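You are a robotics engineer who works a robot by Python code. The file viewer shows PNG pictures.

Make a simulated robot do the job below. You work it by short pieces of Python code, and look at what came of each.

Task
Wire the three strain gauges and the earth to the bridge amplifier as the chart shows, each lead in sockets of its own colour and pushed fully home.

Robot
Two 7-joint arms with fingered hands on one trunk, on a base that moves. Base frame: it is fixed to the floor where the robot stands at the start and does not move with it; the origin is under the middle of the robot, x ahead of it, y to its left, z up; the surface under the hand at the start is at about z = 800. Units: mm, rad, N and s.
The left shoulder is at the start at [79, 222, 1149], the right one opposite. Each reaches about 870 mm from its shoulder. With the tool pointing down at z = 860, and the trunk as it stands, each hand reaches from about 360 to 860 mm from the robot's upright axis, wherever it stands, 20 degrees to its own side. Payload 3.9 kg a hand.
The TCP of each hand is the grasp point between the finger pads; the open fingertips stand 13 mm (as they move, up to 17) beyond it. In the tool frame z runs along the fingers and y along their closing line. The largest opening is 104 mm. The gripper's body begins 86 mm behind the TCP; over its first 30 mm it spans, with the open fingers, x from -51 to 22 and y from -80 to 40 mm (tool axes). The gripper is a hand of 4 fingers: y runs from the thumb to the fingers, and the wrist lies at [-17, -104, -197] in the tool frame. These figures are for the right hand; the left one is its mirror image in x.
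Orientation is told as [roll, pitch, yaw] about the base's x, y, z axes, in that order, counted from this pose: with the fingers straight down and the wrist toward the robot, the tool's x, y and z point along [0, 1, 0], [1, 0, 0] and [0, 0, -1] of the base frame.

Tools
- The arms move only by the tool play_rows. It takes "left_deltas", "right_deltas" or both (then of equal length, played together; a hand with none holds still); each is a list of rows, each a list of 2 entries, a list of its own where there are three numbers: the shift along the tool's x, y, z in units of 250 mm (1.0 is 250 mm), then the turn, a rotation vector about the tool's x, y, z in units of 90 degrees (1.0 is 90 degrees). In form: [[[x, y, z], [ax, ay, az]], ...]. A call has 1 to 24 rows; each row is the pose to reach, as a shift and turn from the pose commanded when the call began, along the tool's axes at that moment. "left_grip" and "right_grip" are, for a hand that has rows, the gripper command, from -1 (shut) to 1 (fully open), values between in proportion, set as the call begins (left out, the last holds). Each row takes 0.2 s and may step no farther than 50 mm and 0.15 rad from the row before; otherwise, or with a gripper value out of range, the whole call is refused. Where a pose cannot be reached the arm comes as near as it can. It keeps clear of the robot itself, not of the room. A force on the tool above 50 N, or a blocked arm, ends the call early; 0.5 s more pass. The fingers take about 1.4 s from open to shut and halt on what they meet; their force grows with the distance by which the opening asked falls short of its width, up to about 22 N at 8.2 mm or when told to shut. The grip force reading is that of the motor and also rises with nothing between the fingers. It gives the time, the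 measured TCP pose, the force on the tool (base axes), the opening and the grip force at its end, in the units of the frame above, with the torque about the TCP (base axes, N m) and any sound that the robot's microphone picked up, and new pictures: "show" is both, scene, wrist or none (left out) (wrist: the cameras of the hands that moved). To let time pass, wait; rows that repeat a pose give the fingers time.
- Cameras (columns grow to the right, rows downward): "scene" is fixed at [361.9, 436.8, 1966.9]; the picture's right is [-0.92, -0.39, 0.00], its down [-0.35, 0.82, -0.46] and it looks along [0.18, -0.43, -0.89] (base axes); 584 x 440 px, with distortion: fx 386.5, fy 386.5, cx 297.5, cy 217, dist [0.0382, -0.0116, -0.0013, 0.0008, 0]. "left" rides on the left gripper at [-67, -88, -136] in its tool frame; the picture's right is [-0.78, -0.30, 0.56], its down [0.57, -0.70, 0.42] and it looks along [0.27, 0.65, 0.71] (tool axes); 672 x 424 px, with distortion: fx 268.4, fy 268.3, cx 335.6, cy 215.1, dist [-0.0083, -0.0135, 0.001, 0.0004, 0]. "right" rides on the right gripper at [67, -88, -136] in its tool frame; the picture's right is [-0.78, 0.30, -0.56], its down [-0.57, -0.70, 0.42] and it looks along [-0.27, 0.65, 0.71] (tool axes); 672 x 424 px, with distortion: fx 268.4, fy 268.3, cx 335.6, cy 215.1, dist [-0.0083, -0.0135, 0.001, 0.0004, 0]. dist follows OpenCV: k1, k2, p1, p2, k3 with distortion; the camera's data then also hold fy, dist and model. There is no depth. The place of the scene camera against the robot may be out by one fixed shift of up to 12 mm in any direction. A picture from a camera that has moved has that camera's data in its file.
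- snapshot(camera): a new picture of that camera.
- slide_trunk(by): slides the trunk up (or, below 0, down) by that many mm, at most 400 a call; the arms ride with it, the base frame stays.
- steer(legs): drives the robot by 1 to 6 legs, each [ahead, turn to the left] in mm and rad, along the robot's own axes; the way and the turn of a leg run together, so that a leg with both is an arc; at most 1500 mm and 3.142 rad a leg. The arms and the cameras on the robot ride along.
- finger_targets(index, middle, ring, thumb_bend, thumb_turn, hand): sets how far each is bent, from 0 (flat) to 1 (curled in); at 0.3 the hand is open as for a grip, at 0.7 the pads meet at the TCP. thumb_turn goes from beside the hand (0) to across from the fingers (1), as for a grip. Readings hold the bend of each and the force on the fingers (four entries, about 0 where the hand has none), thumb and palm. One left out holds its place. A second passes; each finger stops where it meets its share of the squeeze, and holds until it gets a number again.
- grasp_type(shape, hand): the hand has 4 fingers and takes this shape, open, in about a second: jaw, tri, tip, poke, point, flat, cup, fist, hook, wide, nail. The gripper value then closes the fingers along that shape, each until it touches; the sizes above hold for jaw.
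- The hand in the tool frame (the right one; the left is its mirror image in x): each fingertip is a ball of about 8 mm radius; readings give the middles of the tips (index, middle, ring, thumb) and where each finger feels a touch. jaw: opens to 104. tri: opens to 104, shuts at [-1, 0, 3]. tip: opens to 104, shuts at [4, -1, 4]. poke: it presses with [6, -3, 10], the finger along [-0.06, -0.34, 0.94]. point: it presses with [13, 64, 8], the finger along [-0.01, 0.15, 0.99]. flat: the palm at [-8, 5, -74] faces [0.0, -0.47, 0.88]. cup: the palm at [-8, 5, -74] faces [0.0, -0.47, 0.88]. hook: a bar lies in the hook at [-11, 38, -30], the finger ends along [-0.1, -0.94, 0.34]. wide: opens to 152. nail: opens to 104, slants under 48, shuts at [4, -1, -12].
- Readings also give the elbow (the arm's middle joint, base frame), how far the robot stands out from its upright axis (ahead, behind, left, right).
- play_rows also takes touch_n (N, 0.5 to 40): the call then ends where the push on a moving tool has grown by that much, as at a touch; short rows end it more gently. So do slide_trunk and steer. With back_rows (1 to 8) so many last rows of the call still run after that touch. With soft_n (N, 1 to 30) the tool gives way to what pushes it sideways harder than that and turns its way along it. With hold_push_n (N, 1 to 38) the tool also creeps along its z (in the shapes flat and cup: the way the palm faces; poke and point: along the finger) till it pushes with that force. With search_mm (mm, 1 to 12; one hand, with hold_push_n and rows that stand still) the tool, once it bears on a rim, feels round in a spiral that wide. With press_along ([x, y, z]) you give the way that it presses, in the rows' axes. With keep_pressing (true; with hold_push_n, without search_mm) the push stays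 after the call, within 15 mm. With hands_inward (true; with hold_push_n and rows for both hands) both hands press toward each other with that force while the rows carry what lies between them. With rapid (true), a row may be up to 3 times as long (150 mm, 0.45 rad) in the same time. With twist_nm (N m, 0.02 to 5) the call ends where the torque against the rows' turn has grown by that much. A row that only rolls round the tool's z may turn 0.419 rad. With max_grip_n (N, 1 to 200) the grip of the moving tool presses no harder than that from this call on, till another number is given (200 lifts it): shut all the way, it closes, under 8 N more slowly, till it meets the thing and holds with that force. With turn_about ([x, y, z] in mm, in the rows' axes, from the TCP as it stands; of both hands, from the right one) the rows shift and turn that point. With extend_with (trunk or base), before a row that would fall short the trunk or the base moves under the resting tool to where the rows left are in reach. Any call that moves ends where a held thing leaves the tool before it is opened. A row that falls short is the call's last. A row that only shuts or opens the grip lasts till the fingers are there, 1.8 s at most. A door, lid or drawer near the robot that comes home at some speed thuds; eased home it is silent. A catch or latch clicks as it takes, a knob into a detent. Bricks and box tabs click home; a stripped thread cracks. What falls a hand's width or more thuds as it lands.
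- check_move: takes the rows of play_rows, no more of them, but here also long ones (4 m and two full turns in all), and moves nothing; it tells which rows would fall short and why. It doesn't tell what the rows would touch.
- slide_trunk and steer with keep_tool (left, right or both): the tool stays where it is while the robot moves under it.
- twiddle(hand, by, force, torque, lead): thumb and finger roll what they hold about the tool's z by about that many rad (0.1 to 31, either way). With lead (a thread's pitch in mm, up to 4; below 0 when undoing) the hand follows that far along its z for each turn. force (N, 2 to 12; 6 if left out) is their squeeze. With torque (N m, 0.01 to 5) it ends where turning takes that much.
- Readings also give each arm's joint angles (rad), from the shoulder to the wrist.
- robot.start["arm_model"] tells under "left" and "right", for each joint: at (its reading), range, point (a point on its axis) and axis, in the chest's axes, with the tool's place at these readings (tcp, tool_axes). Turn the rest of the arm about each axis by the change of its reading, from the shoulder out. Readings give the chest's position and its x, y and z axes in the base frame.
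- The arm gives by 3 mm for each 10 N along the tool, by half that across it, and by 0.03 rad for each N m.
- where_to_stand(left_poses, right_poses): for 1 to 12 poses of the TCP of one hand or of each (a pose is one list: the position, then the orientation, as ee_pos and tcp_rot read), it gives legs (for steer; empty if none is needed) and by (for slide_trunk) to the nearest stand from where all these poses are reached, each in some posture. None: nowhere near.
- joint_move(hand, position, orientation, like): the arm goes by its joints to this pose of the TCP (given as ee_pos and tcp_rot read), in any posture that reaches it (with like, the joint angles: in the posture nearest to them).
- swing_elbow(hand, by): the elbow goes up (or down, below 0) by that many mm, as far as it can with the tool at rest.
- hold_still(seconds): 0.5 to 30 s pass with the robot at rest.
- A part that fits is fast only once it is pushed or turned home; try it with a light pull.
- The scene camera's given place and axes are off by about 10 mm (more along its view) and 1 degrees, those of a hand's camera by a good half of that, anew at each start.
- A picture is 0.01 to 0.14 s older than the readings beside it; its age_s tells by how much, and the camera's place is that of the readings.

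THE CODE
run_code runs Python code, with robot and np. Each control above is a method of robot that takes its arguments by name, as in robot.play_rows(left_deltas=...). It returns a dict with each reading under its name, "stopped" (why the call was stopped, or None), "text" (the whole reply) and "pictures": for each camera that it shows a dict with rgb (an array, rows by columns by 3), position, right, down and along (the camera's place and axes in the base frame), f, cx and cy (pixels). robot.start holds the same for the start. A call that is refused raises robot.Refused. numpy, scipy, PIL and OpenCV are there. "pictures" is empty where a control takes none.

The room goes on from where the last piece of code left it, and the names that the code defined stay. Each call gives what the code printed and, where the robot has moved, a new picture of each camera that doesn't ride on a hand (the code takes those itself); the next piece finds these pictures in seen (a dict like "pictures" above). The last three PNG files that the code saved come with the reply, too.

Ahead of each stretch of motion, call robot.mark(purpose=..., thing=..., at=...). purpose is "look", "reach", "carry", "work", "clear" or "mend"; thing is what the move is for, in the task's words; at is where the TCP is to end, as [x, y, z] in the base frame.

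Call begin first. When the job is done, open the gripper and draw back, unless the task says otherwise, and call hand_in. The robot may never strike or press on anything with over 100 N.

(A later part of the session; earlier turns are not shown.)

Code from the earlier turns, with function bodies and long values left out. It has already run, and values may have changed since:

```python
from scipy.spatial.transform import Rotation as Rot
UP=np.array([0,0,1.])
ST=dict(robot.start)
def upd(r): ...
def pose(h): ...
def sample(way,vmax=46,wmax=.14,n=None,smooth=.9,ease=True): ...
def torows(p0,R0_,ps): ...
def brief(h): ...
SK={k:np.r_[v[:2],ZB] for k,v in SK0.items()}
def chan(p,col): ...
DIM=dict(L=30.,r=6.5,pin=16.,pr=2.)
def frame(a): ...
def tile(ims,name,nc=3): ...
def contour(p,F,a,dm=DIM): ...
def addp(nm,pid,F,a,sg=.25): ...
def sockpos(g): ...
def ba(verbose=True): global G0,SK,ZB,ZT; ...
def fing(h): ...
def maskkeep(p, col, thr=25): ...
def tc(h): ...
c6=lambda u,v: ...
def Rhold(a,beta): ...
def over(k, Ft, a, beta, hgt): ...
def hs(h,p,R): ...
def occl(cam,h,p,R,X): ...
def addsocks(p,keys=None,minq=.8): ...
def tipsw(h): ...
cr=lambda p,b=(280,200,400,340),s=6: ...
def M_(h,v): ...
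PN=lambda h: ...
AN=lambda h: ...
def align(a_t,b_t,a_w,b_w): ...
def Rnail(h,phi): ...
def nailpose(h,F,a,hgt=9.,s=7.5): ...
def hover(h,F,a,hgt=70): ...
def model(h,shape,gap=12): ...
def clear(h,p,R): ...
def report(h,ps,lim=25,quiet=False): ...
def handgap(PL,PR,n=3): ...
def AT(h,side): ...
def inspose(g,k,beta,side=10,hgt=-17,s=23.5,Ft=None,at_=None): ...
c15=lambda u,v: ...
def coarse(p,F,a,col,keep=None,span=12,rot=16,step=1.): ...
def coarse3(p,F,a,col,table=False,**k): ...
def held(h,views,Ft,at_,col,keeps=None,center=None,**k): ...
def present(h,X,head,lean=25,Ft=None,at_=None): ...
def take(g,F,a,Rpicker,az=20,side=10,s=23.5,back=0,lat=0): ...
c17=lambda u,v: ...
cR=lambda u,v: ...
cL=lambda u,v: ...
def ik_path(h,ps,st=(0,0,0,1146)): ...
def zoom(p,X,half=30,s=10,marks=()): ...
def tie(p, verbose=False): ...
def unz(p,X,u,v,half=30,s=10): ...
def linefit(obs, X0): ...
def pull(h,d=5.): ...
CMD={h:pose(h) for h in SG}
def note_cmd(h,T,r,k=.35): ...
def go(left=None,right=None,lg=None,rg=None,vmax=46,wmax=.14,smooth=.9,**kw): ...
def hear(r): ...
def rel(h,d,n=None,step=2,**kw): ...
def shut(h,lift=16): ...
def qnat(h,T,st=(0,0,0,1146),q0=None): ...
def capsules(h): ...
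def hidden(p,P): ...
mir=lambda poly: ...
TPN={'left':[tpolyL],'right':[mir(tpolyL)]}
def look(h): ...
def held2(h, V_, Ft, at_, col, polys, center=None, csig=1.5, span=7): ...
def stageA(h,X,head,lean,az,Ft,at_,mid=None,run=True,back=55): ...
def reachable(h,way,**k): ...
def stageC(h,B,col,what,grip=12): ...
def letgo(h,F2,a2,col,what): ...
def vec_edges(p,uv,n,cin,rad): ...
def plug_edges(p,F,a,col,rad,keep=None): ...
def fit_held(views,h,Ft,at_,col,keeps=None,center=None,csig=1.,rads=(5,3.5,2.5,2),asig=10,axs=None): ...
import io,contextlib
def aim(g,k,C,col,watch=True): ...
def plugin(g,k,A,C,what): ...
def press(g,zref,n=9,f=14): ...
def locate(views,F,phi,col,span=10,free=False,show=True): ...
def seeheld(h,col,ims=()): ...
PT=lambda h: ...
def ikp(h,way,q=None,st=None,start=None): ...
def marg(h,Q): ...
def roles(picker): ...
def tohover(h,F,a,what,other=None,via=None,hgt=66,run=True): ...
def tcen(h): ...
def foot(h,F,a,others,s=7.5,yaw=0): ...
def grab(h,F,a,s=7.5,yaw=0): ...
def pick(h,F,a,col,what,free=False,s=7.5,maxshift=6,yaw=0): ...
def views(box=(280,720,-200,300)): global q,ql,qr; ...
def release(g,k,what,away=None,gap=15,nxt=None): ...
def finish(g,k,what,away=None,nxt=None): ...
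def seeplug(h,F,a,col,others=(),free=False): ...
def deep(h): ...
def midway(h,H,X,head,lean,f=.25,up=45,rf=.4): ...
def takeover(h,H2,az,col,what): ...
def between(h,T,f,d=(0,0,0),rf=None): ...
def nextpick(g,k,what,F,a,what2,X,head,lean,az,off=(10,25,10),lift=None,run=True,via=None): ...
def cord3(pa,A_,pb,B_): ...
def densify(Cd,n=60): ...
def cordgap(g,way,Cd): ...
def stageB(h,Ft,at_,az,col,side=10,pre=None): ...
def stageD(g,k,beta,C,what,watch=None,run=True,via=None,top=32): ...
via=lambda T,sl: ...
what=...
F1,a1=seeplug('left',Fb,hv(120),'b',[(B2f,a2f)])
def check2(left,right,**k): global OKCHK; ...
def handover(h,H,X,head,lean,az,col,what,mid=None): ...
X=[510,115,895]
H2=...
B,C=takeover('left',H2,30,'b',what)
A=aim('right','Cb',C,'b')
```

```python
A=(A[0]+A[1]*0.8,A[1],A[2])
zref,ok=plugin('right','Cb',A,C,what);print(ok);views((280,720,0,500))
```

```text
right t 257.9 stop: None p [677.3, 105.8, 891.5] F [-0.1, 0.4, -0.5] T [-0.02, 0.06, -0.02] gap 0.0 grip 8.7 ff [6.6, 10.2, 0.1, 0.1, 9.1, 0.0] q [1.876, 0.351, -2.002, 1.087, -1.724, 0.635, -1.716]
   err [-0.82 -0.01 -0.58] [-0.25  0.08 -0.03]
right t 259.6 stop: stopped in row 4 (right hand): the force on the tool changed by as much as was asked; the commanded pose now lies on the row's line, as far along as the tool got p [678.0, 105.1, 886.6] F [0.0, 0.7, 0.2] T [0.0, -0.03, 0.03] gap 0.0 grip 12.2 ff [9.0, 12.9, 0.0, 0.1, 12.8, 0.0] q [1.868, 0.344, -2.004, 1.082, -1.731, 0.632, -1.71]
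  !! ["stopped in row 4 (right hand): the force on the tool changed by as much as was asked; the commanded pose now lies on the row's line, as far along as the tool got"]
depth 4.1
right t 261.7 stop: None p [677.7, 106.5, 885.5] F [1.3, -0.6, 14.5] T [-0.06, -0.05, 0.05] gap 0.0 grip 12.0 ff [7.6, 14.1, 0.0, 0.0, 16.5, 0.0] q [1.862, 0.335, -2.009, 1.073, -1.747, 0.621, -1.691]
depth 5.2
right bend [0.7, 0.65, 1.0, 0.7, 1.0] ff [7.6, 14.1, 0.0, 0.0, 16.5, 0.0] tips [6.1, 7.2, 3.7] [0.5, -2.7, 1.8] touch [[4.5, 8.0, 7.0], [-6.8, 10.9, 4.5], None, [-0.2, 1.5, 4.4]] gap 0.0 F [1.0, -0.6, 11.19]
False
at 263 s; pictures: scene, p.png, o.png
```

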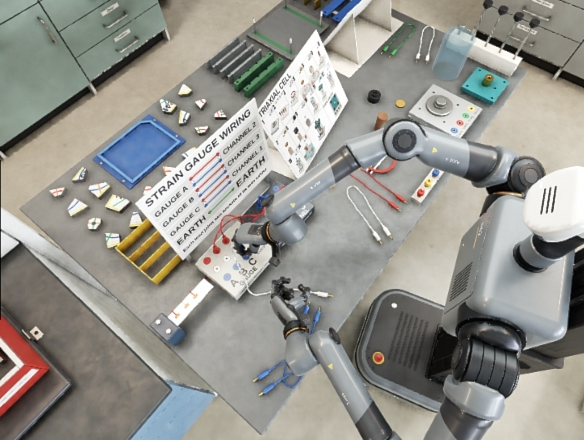

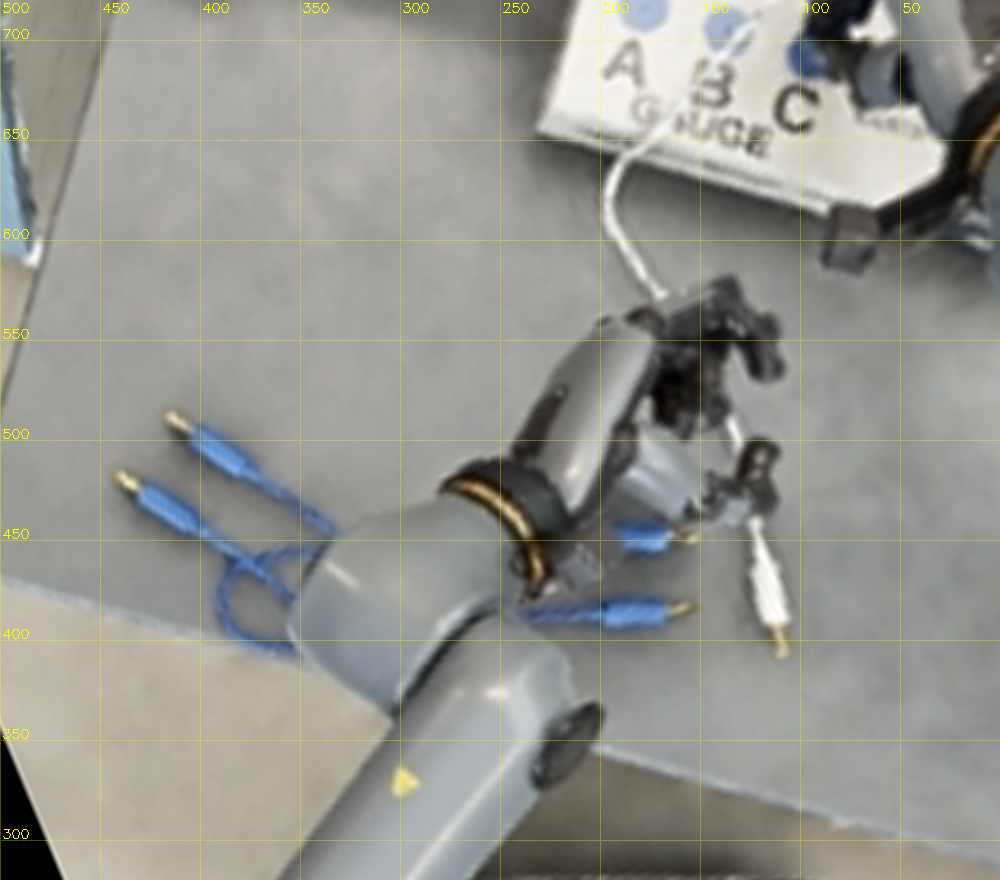

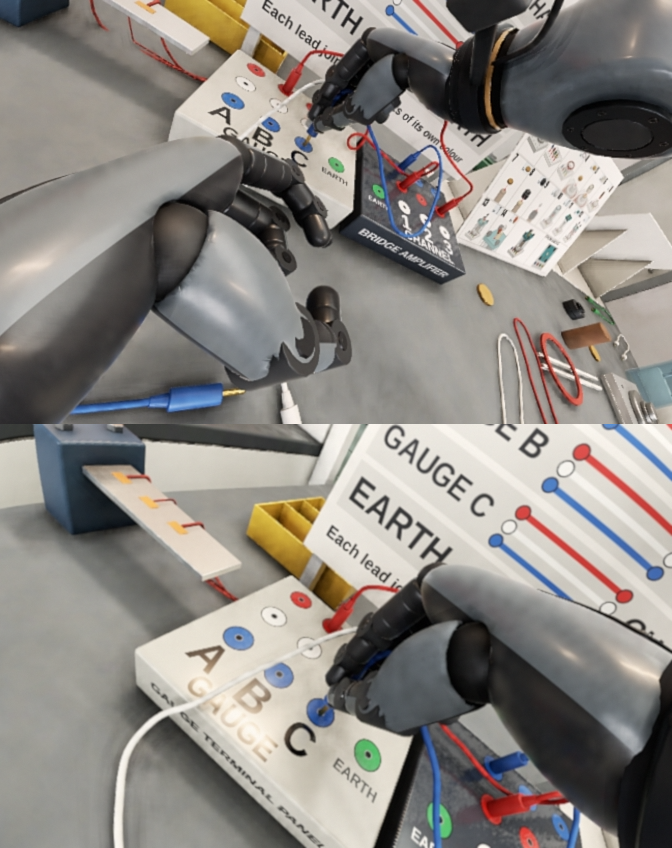

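```python
A2=aim('right','Cb',C,'b');print(ST['right_contact_force'])
```

```text
sockets used [8, 9]
held F [-4.81 -1.83 31.35] a [-0.17 -0.16  0.97] tip [-7.77 -4.58 47.86] theta 79.9 side -9.3 grip s 24.2
tip - socket [-1.54 -0.03 -6.67] axis [-0.02 -0.02 -1.  ]
[1.3, -0.6, 14.5]
at 267 s; pictures: o.png
```

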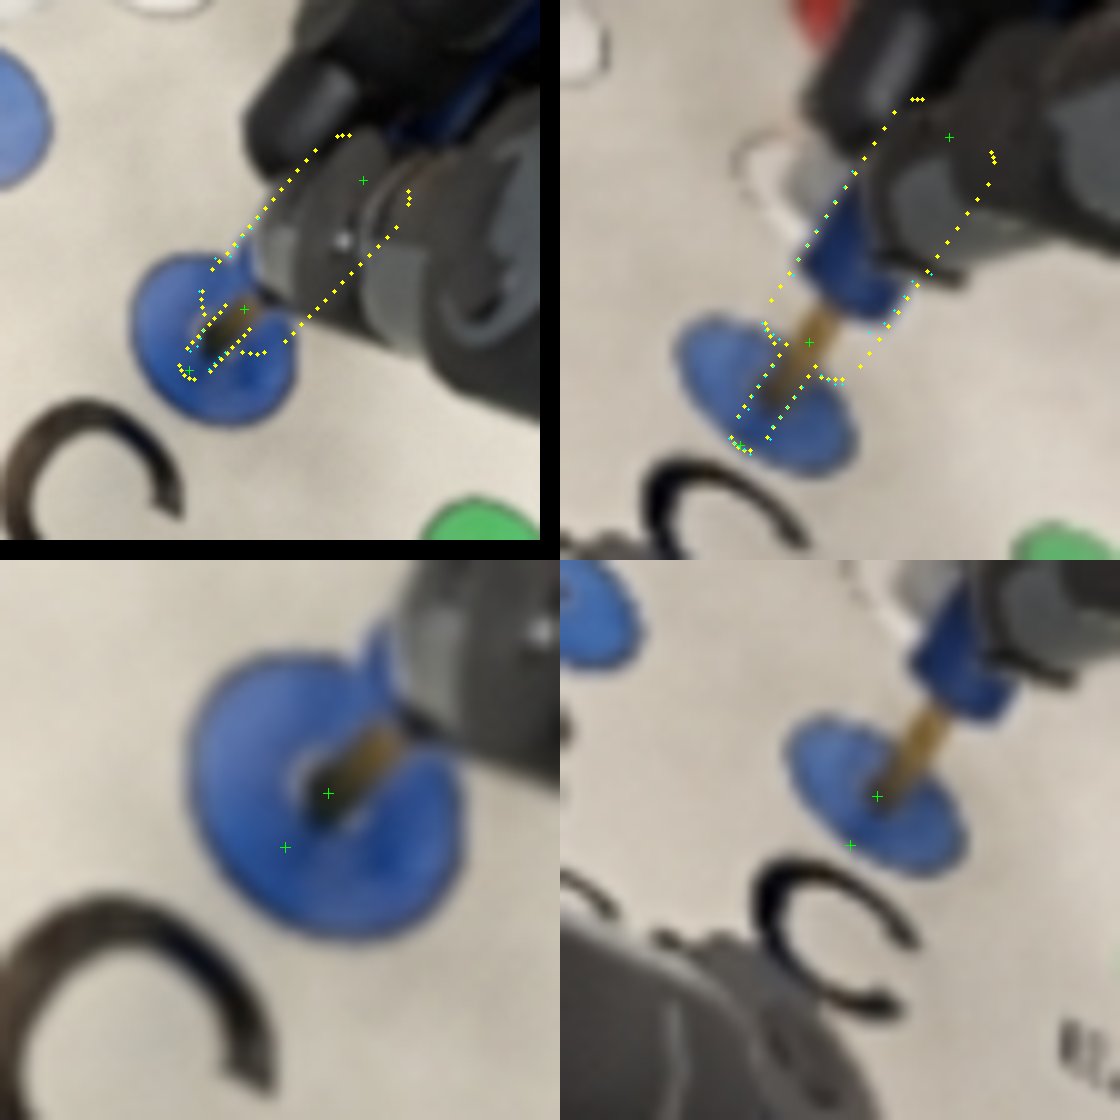

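```python
robot.mark(purpose='mend',thing=what,at=(pose('right')[0]+[0,0,4]).tolist())
CMD['right']=pose('right')
r=upd(robot.play_rows(right_deltas=[[(pose('right')[1].T@UP*d/250).tolist(),[0,0,0]] for d in (4,8,9)]));brief('right');fing('right');CMD['right']=pose('right')
C2=(np.array([-4.0,-.8,24.5]),np.array([-.17,-.16,.97])/np.linalg.norm([-.17,-.16,.97]))
A2=aim('right','Cb',C2,'b')
```

```text
right t 268.8 stop: None p [677.8, 105.3, 886.1] F [-0.2, -0.8, 2.9] T [0.03, 0.03, -0.03] gap 0.0 grip 12.7 ff [9.6, 15.0, 0.0, 0.0, 14.0, 0.0] q [1.866, 0.342, -2.005, 1.082, -1.738, 0.63, -1.705]
right bend [0.7, 0.65, 1.0, 0.7, 1.0] ff [9.6, 15.0, 0.0, 0.0, 14.0, 0.0] tips [6.1, 7.2, 3.7] [0.8, -4.3, 1.1] touch [[3.0, 7.6, 8.9], [-7.7, 10.8, 3.4], None, [-0.3, 2.5, 3.3]] gap 0.0 F [1.0, -0.6, 11.19]
sockets used [7, 11]
held F [-2.   -1.49 24.06] a [-0.15 -0.2   0.97] tip [-4.57 -4.95 40.5 ] theta 81.1 side -11.8 grip s 23.9
tip - socket [-3.18  0.46  1.55] axis [-0.07 -0.01 -1.  ]
at 269 s; pictures: scene, o.png
```

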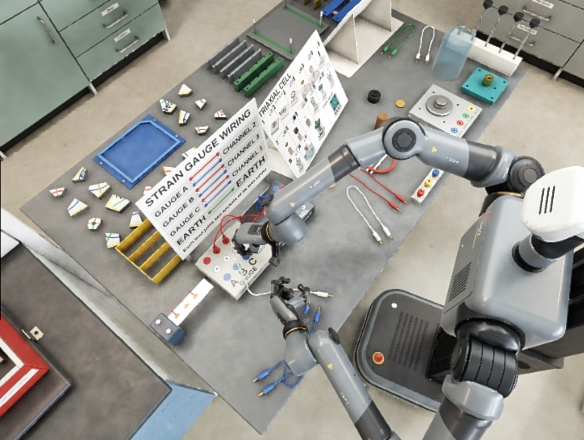

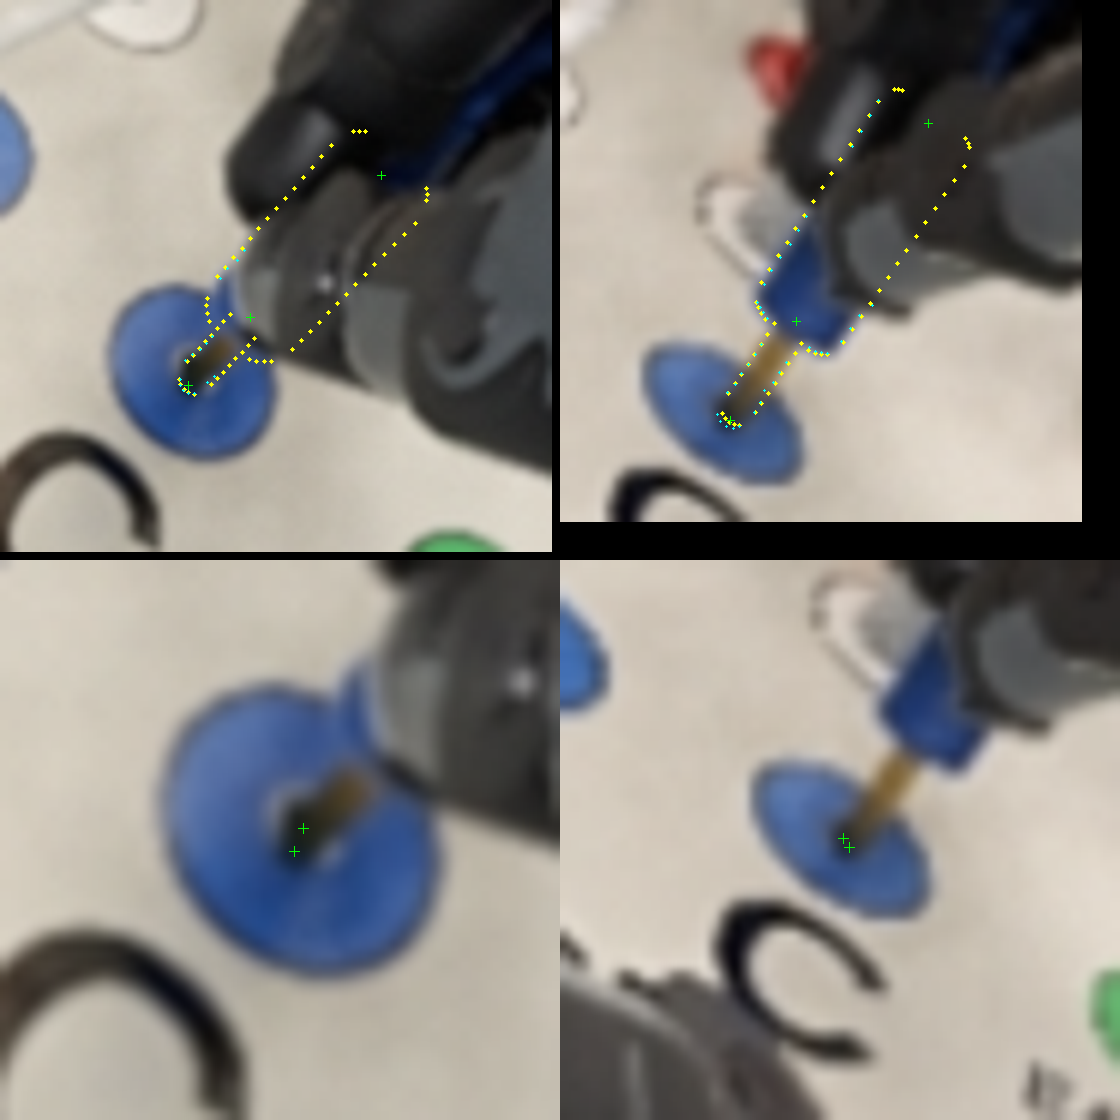

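```python
p,R=pose('right')
r=upd(robot.play_rows(right_deltas=[[(R.T@np.array(d)/250).tolist(),[0,0,0]] for d in ((0,0,4),(1,0,6.5),(2,0,7))]));brief('right');fing('right');CMD['right']=pose('right')
C2=(np.array([-2.3,-1.5,24.5]),np.array([-.15,-.19,.97])/np.linalg.norm([-.15,-.19,.97]))
A2=aim('right','Cb',C2,'b')
```

```text
right t 269.6 stop: None p [678.8, 105.4, 891.9] F [0.8, -0.3, -0.3] T [0.02, 0.02, 0.01] gap 0.0 grip 8.5 ff [6.9, 11.0, 0.0, 0.0, 9.4, 0.0] q [1.868, 0.349, -1.995, 1.075, -1.721, 0.637, -1.73]
right bend [0.7, 0.65, 1.0, 0.7, 1.0] ff [6.9, 11.0, 0.0, 0.0, 9.4, 0.0] tips [6.1, 7.2, 3.7] [1.0, -5.3, 3.3] touch [[2.9, 7.4, 8.4], [-7.5, 11.1, 5.4], None, [-0.8, 1.5, 3.9]] gap 0.0 F [1.0, -0.6, 11.19]
sockets used [7, 11]
held F [-2.5  -1.22 25.37] a [-0.18 -0.16  0.97] tip [-5.55 -3.86 41.88] theta 79.5 side -9.0 grip s 23.8
tip - socket [-0.95 -0.04  6.  ] axis [-0.03 -0.03 -1.  ]
at 271 s; pictures: scene, o.png
```

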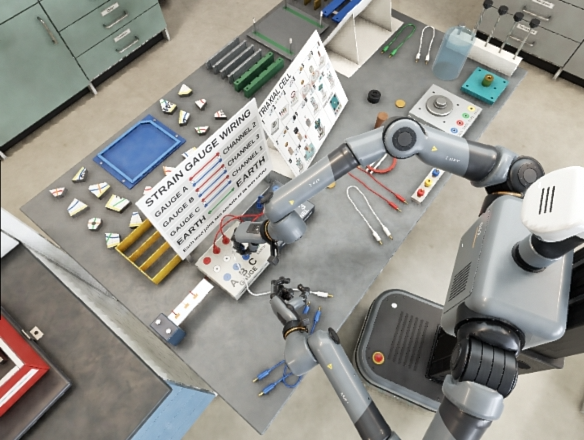

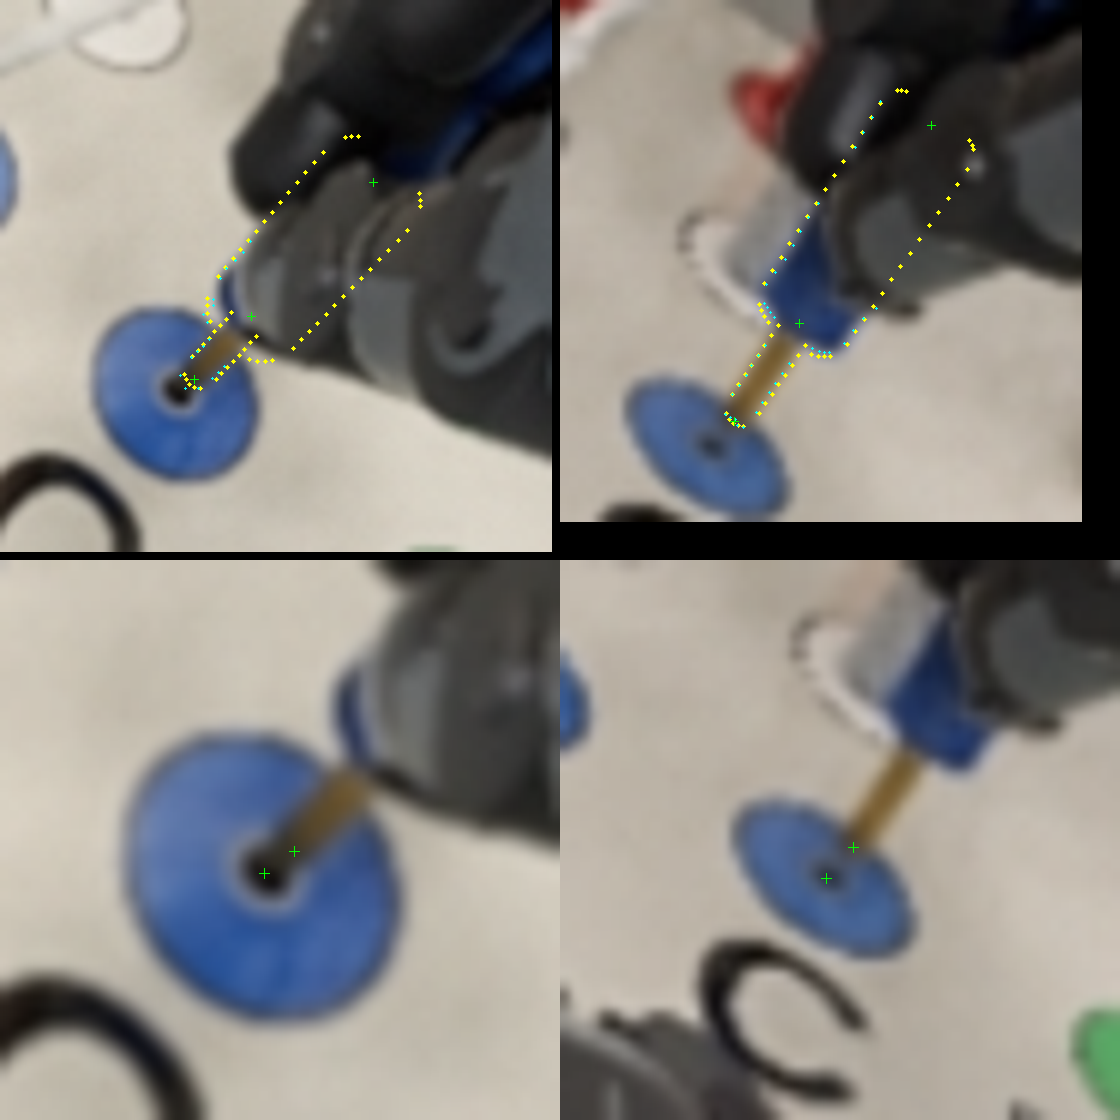

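```python
def inhand(g,k,A):
    p,R=pose(g);a=R.T@A[1];return R.T@(SK[k]+A[0]-p)-DIM['pin']*a,a
def plugin(g,k,A,col,what,watch=True,first=True):
    C=inhand(g,k,A);d,aw,_=A;p,R=CMD[g];pm=pose(g)[0];tip=SK[k]+d-pm+p
    if first:
        rv=np.cross(aw,-UP)*.8;Rr=Rot.from_rotvec(rv).as_matrix()
        T=(tip+[-d[0],-d[1],4.5-d[2]]+Rr@(p-tip),Rr@R)
        go(**{g:[T]},vmax=6,wmax=.03)
        d2,aw,_=aim(g,k,C,col,watch)
        if np.linalg.norm(d2[:2])>3.5: print('AIM OFF');return None,False
        d=d2
    p,R=CMD[g];zref=pose(g)[0][2]-d[2];n=int(np.ceil((d[2]+7.5)/2.5))
    rows=[[(R.T@np.array([-d[0],-d[1],-(d[2]+7.5)*i/n])/250).tolist(),[0,0,0]] for i in range(1,n+1)]
    rows=[[(R.T@np.array([-d[0],-d[1],-min(.5,max(d[2]-3,0))])/250).tolist(),[0,0,0]]]+rows
    r=upd(robot.play_rows(**{g+'_deltas':rows},touch_n=4.5));note_cmd(g,(p+[-d[0],-d[1],-d[2]-7.5],R),r);brief(g);hear(r)
    dep=zref-pose(g)[0][2];print('depth',round(dep,1))
    if dep<3.5 or (r['stopped'] and dep<5): print('NOT IN');return zref,False
    robot.mark(purpose='work',thing=what,at=[*pose(g)[0][:2],zref-17])
    return zref,press(g,zref)
zref,ok=plugin('right','Cb',A2,'b',what,first=False);print(ok)
if not ok: V_=look('right');tile([zoom(x,SK['Cb'],28,10,[SK['Cb']]) for x in V_],'o.png')
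else: views((280,720,0,500))
```

```text
right t 275.3 stop: stopped in row 7 (right hand): the force on the tool changed by as much as was asked; the commanded pose now lies on the row's line, as far along as the tool got p [679.0, 106.0, 882.1] F [0.0, 0.2, 0.2] T [-0.03, 0.02, 0.01] gap 0.0 grip 11.8 ff [8.4, 13.9, 0.1, 0.1, 12.7, 0.1] q [1.852, 0.335, -2.0, 1.061, -1.735, 0.628, -1.719]
  !! ["stopped in row 7 (right hand): the force on the tool changed by as much as was asked; the commanded pose now lies on the row's line, as far along as the tool got"]
depth 3.8
NOT IN
False
at 275 s; pictures: scene, o.png
```

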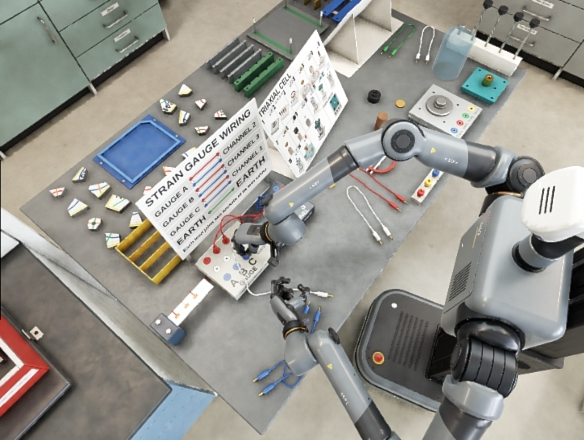

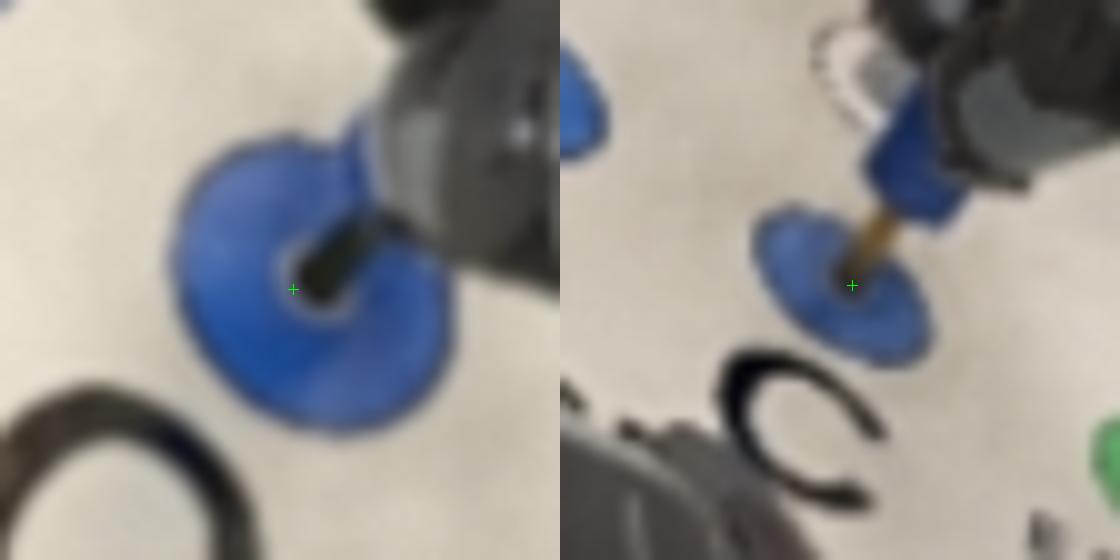

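```python
robot.mark(purpose='work',thing=what,at=[*pose('right')[0][:2],zref-17])
ok=press('right',zref);print(ok)
V_=look('right');tile([zoom(x,SK['Cb'],28,10,[SK['Cb']]) for x in V_],'z.png');views((280,720,0,500))
```

```text
right t 277.4 stop: None p [679.3, 105.4, 879.6] F [-1.2, -1.5, 13.7] T [-0.05, -0.05, 0.02] gap 0.0 grip 12.3 ff [5.6, 14.1, 0.0, 0.0, 16.3, 0.0] q [1.845, 0.325, -2.005, 1.052, -1.751, 0.62, -1.702]
depth 6.3
right bend [0.71, 0.65, 1.0, 0.7, 1.0] ff [5.6, 14.1, 0.0, 0.0, 16.3, 0.0] tips [7.7, 4.8, 4.5] [0.9, -3.7, 2.3] touch [[4.4, 7.6, 5.0], [-7.6, 10.5, 4.2], None, [-0.6, 1.0, 2.7]] gap 0.0 F [-1.03, -0.72, 11.17]
False
at 277 s; pictures: scene, z.png, p.png, o.png
```

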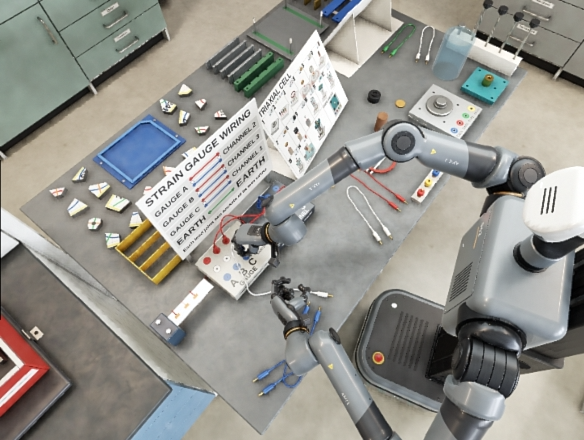

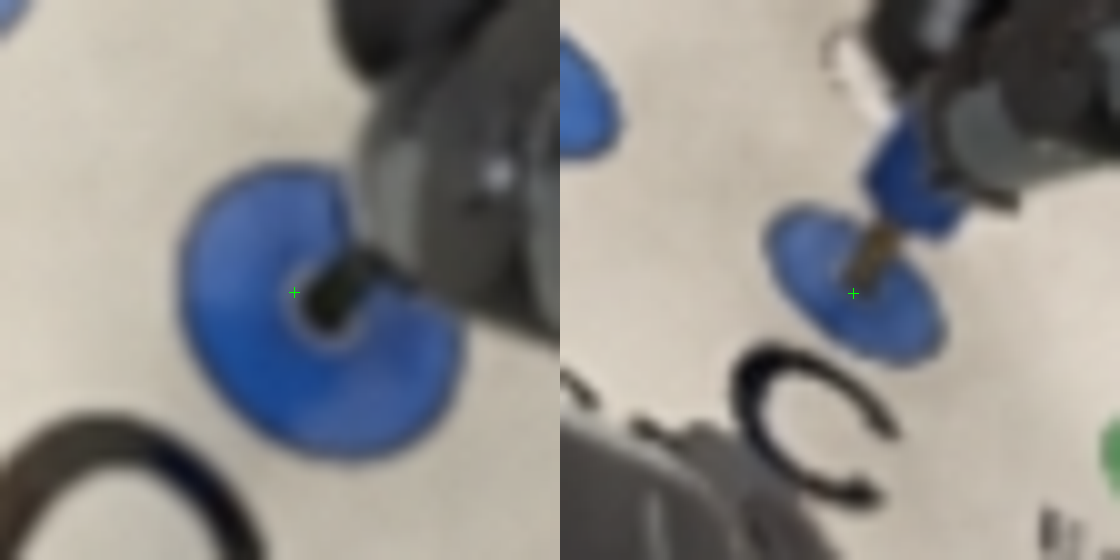

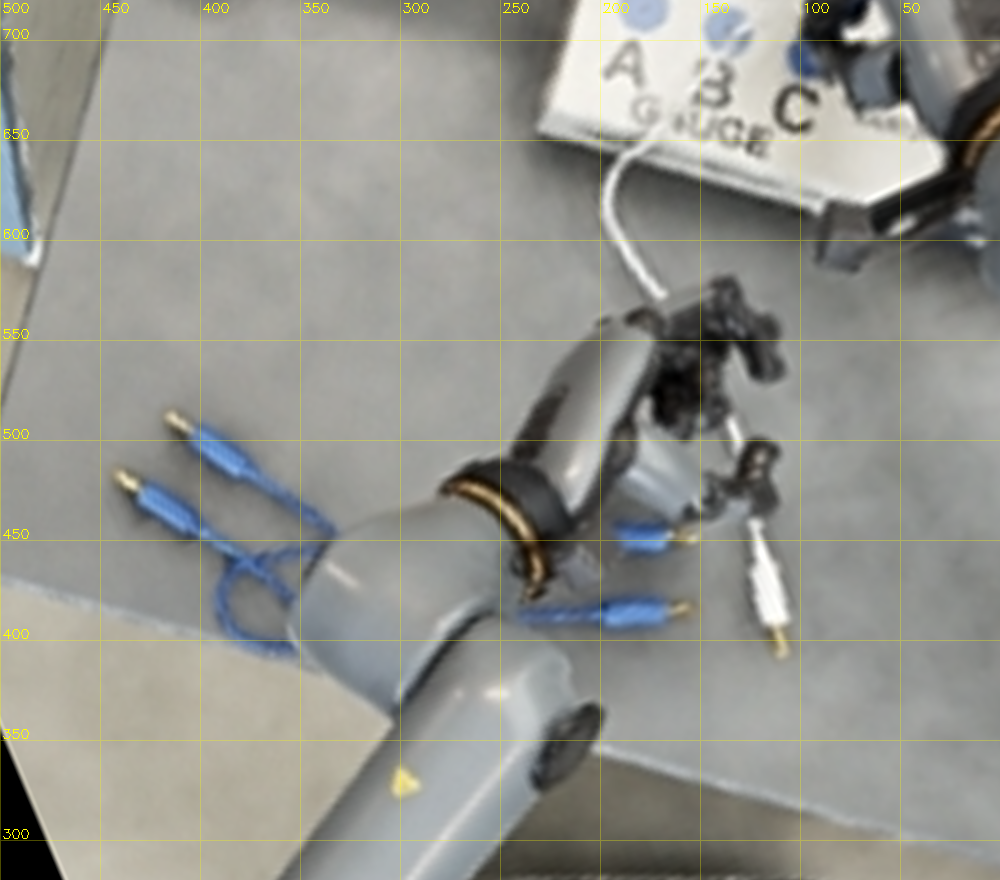

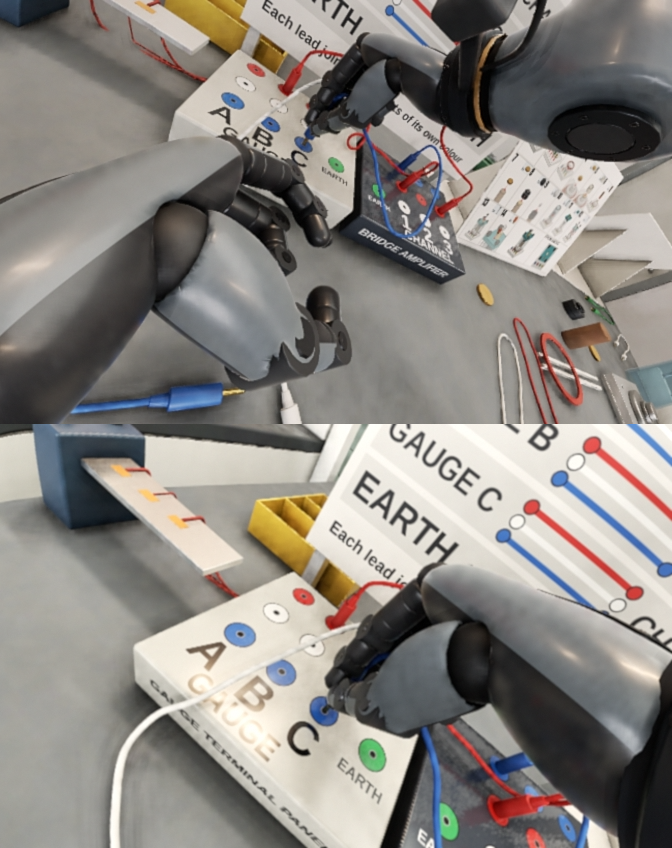

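```python
p,R=pose('right')
r=upd(robot.play_rows(right_deltas=[[(R.T@np.array(d)/250).tolist(),[0,0,0]] for d in ((0,0,5),(0,0,9.5),(0,0,9.5))]));brief('right');fing('right');CMD['right']=pose('right')
C2=(np.array([-2.0,-.8,23.]),np.array([-.17,-.17,.97])/np.linalg.norm([-.17,-.17,.97]))
A3=aim('right','Cb',C2,'b')
V_=A3[2];tile([zoom(x,SK['Cb']+[0,0,22],42,10,[SK['Cb'],SK['Cb']+[0,0,12],SK['Cb']+[0,0,25],SK['Cb']+[0,0,42]]) for x in V_],'p.png')
print(report('right',[pose('right')]))
```

```text
right t 278.5 stop: None p [680.1, 106.3, 880.2] F [-2.1, 0.1, -0.5] T [-0.01, 0.04, 0.0] gap 0.0 grip 8.8 ff [8.4, 12.7, 0.0, 0.0, 11.3, 0.0] q [1.848, 0.333, -2.0, 1.059, -1.737, 0.628, -1.719]
right bend [0.71, 0.65, 1.0, 0.7, 1.0] ff [8.4, 12.7, 0.0, 0.0, 11.3, 0.0] tips [8.1, 5.4, 2.8] [0.9, -4.9, 3.0] touch [[2.7, 6.9, 9.4], [-7.2, 10.9, 5.2], None, [-0.8, 0.9, 3.1]] gap 0.0 F [-1.03, -0.72, 11.17]
sockets used [8, 10]
held F [-2.85  0.09 22.91] a [-0.28 -0.15  0.95] tip [-7.52 -2.38 39.07] theta 73.9 side -8.4 grip s 24.1
tip - socket [ 1.45 -1.5  -3.06] axis [-0.02 -0.13 -0.99]
right 1 rows {'boxes': (19.9, 'tn2', 0), 'plugCw': (11.2, 'mdip', 0)}
{'table': (64.7, 'tn2', 0), 'boxes': (19.9, 'tn2', 0), 'beam': (110.8, 'idip', 0), 'bench': (329.9, 'ipip', 0), 'post': (246.0, 'idip', 0), 'tray': (136.0, 'idip', 0), 'chart': (99.3, 'rpip', 0), 'triax': (231.6, 'wrist', 0), 'plug1r': (119.4, 'rdip', 0), 'plugCr': (49.9, 'mdip', 0), 'plug1b': (130.0, 'rpip', 0), 'plugCw': (11.2, 'mdip', 0), 'plug3r': (193.0, 'palm1', 0), 'plugBr': (62.4, 'idip', 0)}
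at 278 s; pictures: scene, o.png, p.png
```

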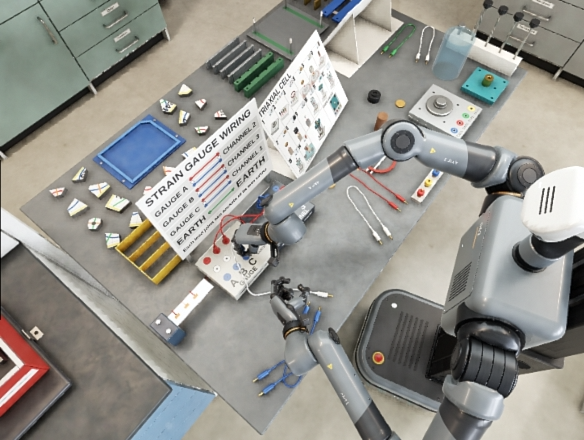

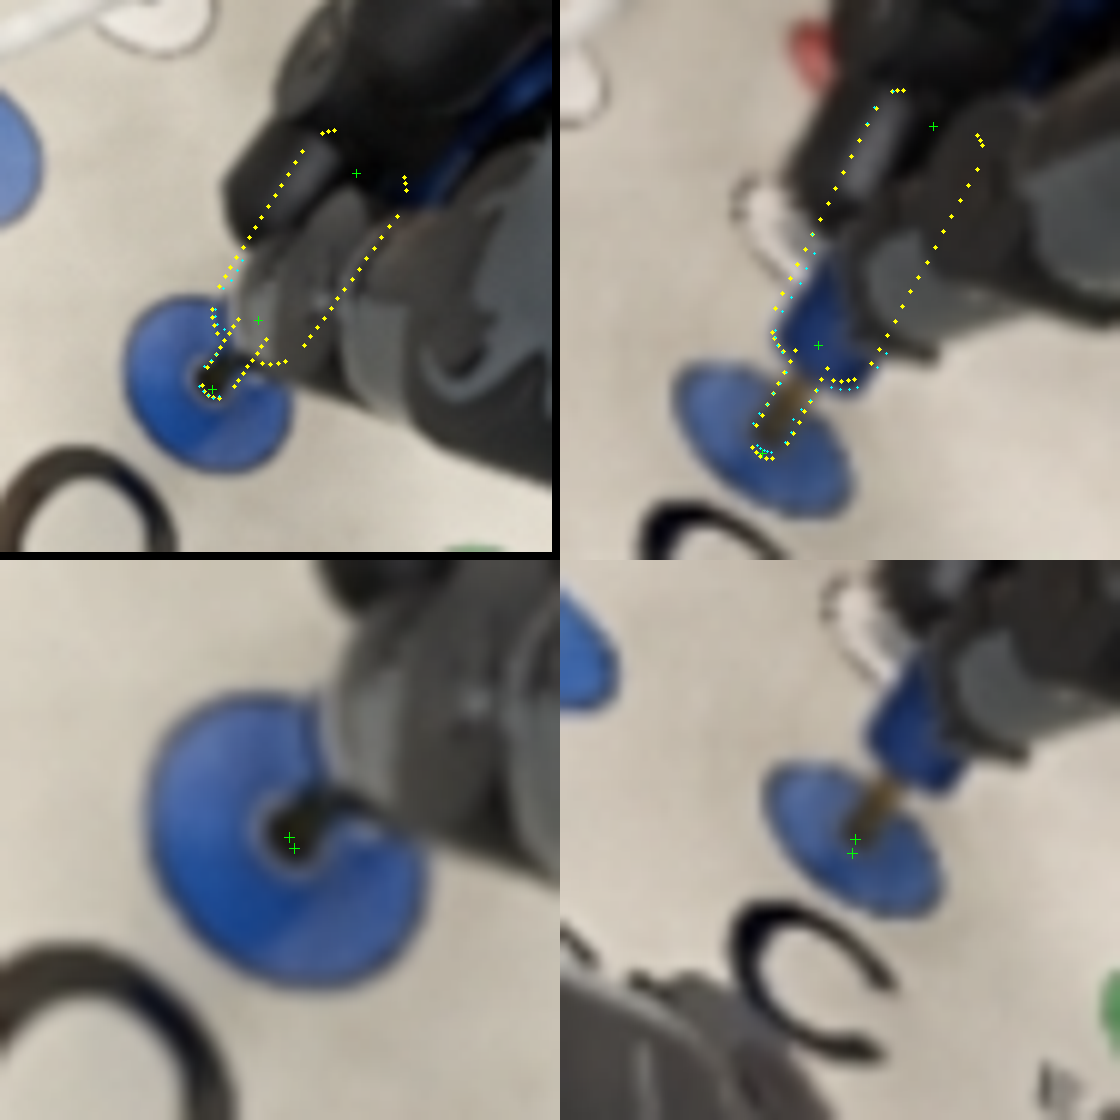

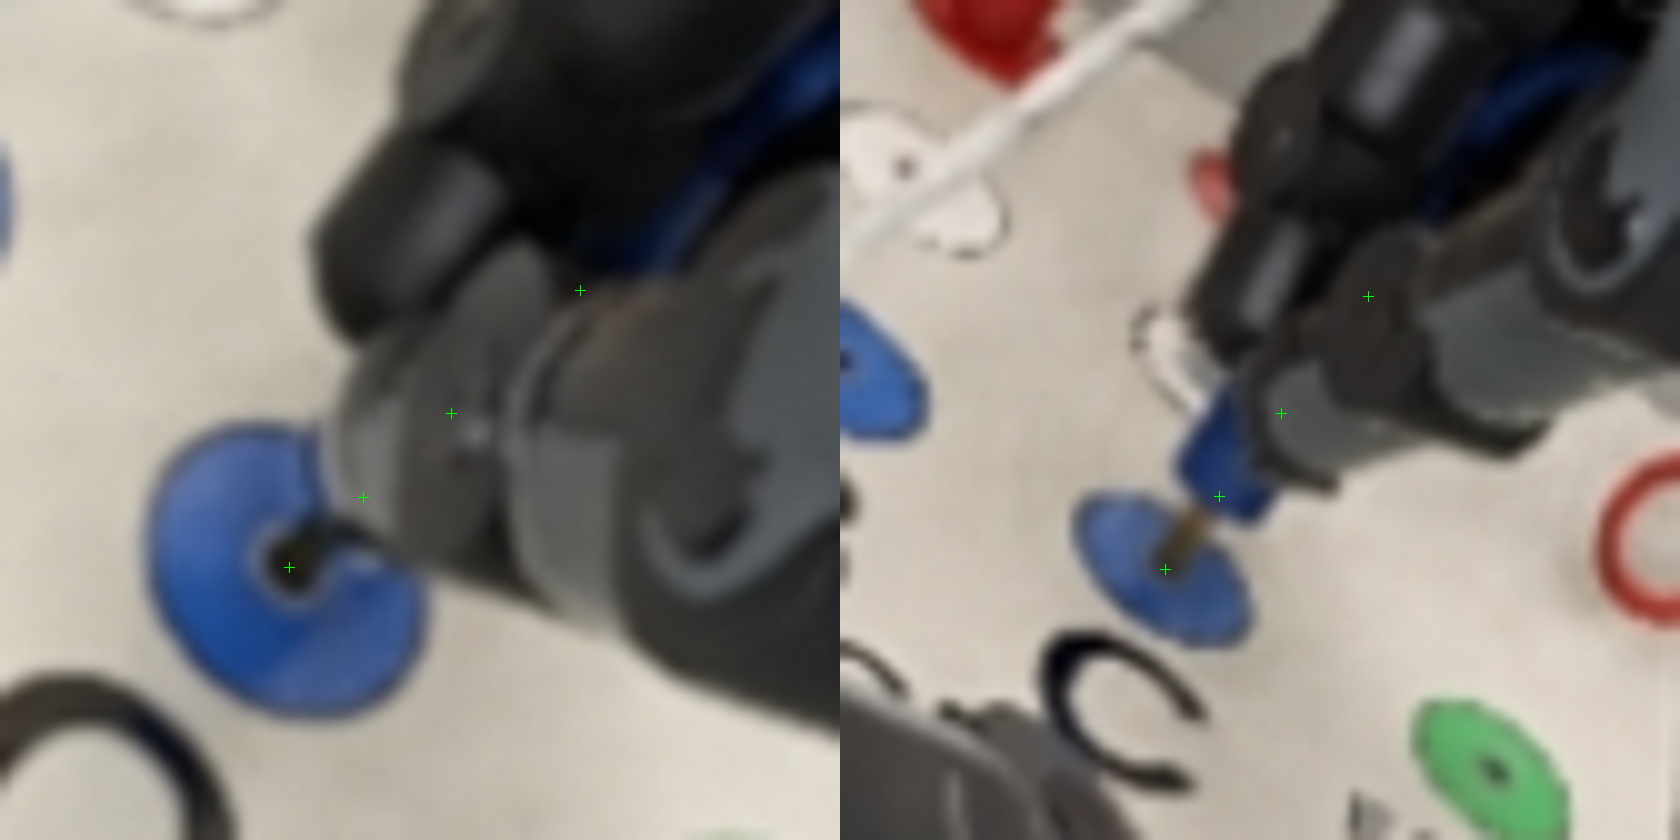

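```python
def wiggle(g,zref,c=(0,0),rad=.8,n=12,f=14):
    R=pose(g)[1];rows=[]
    for i in range(n):
        t=i*np.pi/2;rr=rad if i<n-2 else 0;rows.append([(R.T@np.array([c[0]+rr*np.cos(t),c[1]+rr*np.sin(t),0])/250).tolist(),[0,0,0]])
    r=upd(robot.play_rows(**{g+'_deltas':rows},hold_push_n=f,press_along=(R.T@-UP).tolist()));brief(g);o=hear(r)
    print('depth',round(zref-pose(g)[0][2],1));fing(g);return any('snap' in l for l in o)
robot.mark(purpose='work',thing=what,at=[*pose('right')[0][:2],zref-19])
ok=wiggle('right',zref,(-1.5,-.3));print(ok)
V_=look('right');tile([zoom(x,SK['Cb'],28,10,[SK['Cb']]) for x in V_],'z.png')
```

```text
right t 281.2 stop: None p [679.8, 106.3, 878.3] F [-0.8, -0.2, 12.0] T [0.0, -0.08, -0.01] gap 0.2 grip 12.3 ff [9.8, 15.3, 0.0, 0.0, 15.5, 0.1] q [1.847, 0.326, -2.007, 1.059, -1.763, 0.62, -1.688]
depth 7.6
right bend [0.71, 0.65, 1.0, 0.7, 1.0] ff [9.8, 15.3, 0.0, 0.0, 15.5, 0.1] tips [6.8, 5.5, 2.9] [0.4, -3.9, 2.7] touch [[2.9, 6.7, 9.0], [-7.1, 11.0, 3.5], None, [-1.7, 1.0, 2.5]] gap 0.2 F [-1.03, -0.72, 11.17]
False
at 281 s; pictures: scene, z.png
```

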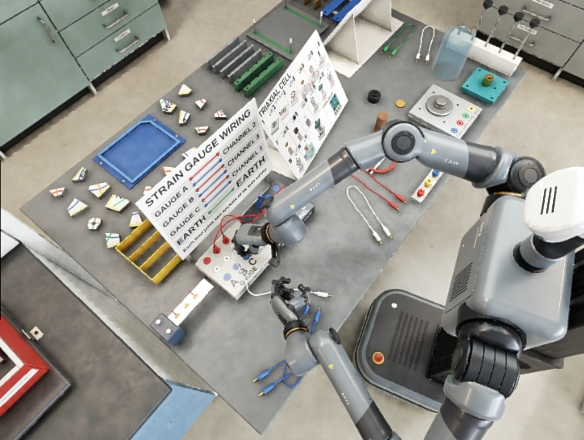

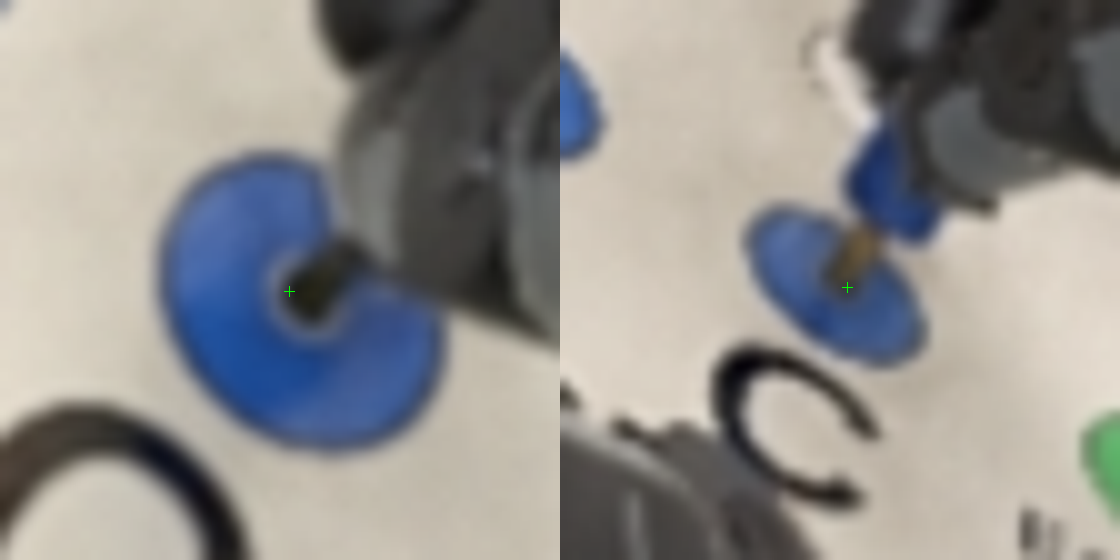

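```python
def rock(g,k,zref,rv,n=6,hold=5,f=14,**kw):
    p,R=pose(g);rv=np.array(rv,float);rows=[[[0,0,0],(R.T@rv*min(1,(i+1)/n)/90).tolist()] for i in range(n+hold)]
    r=upd(robot.play_rows(**{g+'_deltas':rows},hold_push_n=f,press_along=(R.T@-UP).tolist(),turn_about=(R.T@(SK[k]-[0,0,2]-p)).tolist(),**kw));brief(g);o=hear(r)
    print('depth',round(zref-pose(g)[0][2],1));fing(g);return any('snap' in l for l in o)
ok=rock('right','Cb',zref,[1,-5,0]);print(ok)
V_=look('right');tile([zoom(x,SK['Cb'],28,10,[SK['Cb']]) for x in V_],'z.png')
```

```text
right t 283.6 stop: None p [675.9, 105.7, 873.6] F [-2.9, 0.5, 13.3] T [-0.02, -0.1, 0.0] gap 0.2 grip 12.1 ff [10.1, 15.1, 0.0, 0.0, 16.0, 0.0] q [1.892, 0.309, -2.063, 1.147, -1.972, 0.597, -1.412]
depth 12.3
right bend [0.71, 0.65, 1.0, 0.7, 1.0] ff [10.1, 15.1, 0.0, 0.0, 16.0, 0.0] tips [7.3, 4.6, 2.7] [0.4, -3.9, 2.7] touch [[3.2, 6.3, 8.4], [-6.4, 10.8, 4.1], None, [-1.5, 0.9, 3.0]] gap 0.2 F [-3.13, 0.79, 12.15]
False
at 284 s; pictures: scene, z.png
```

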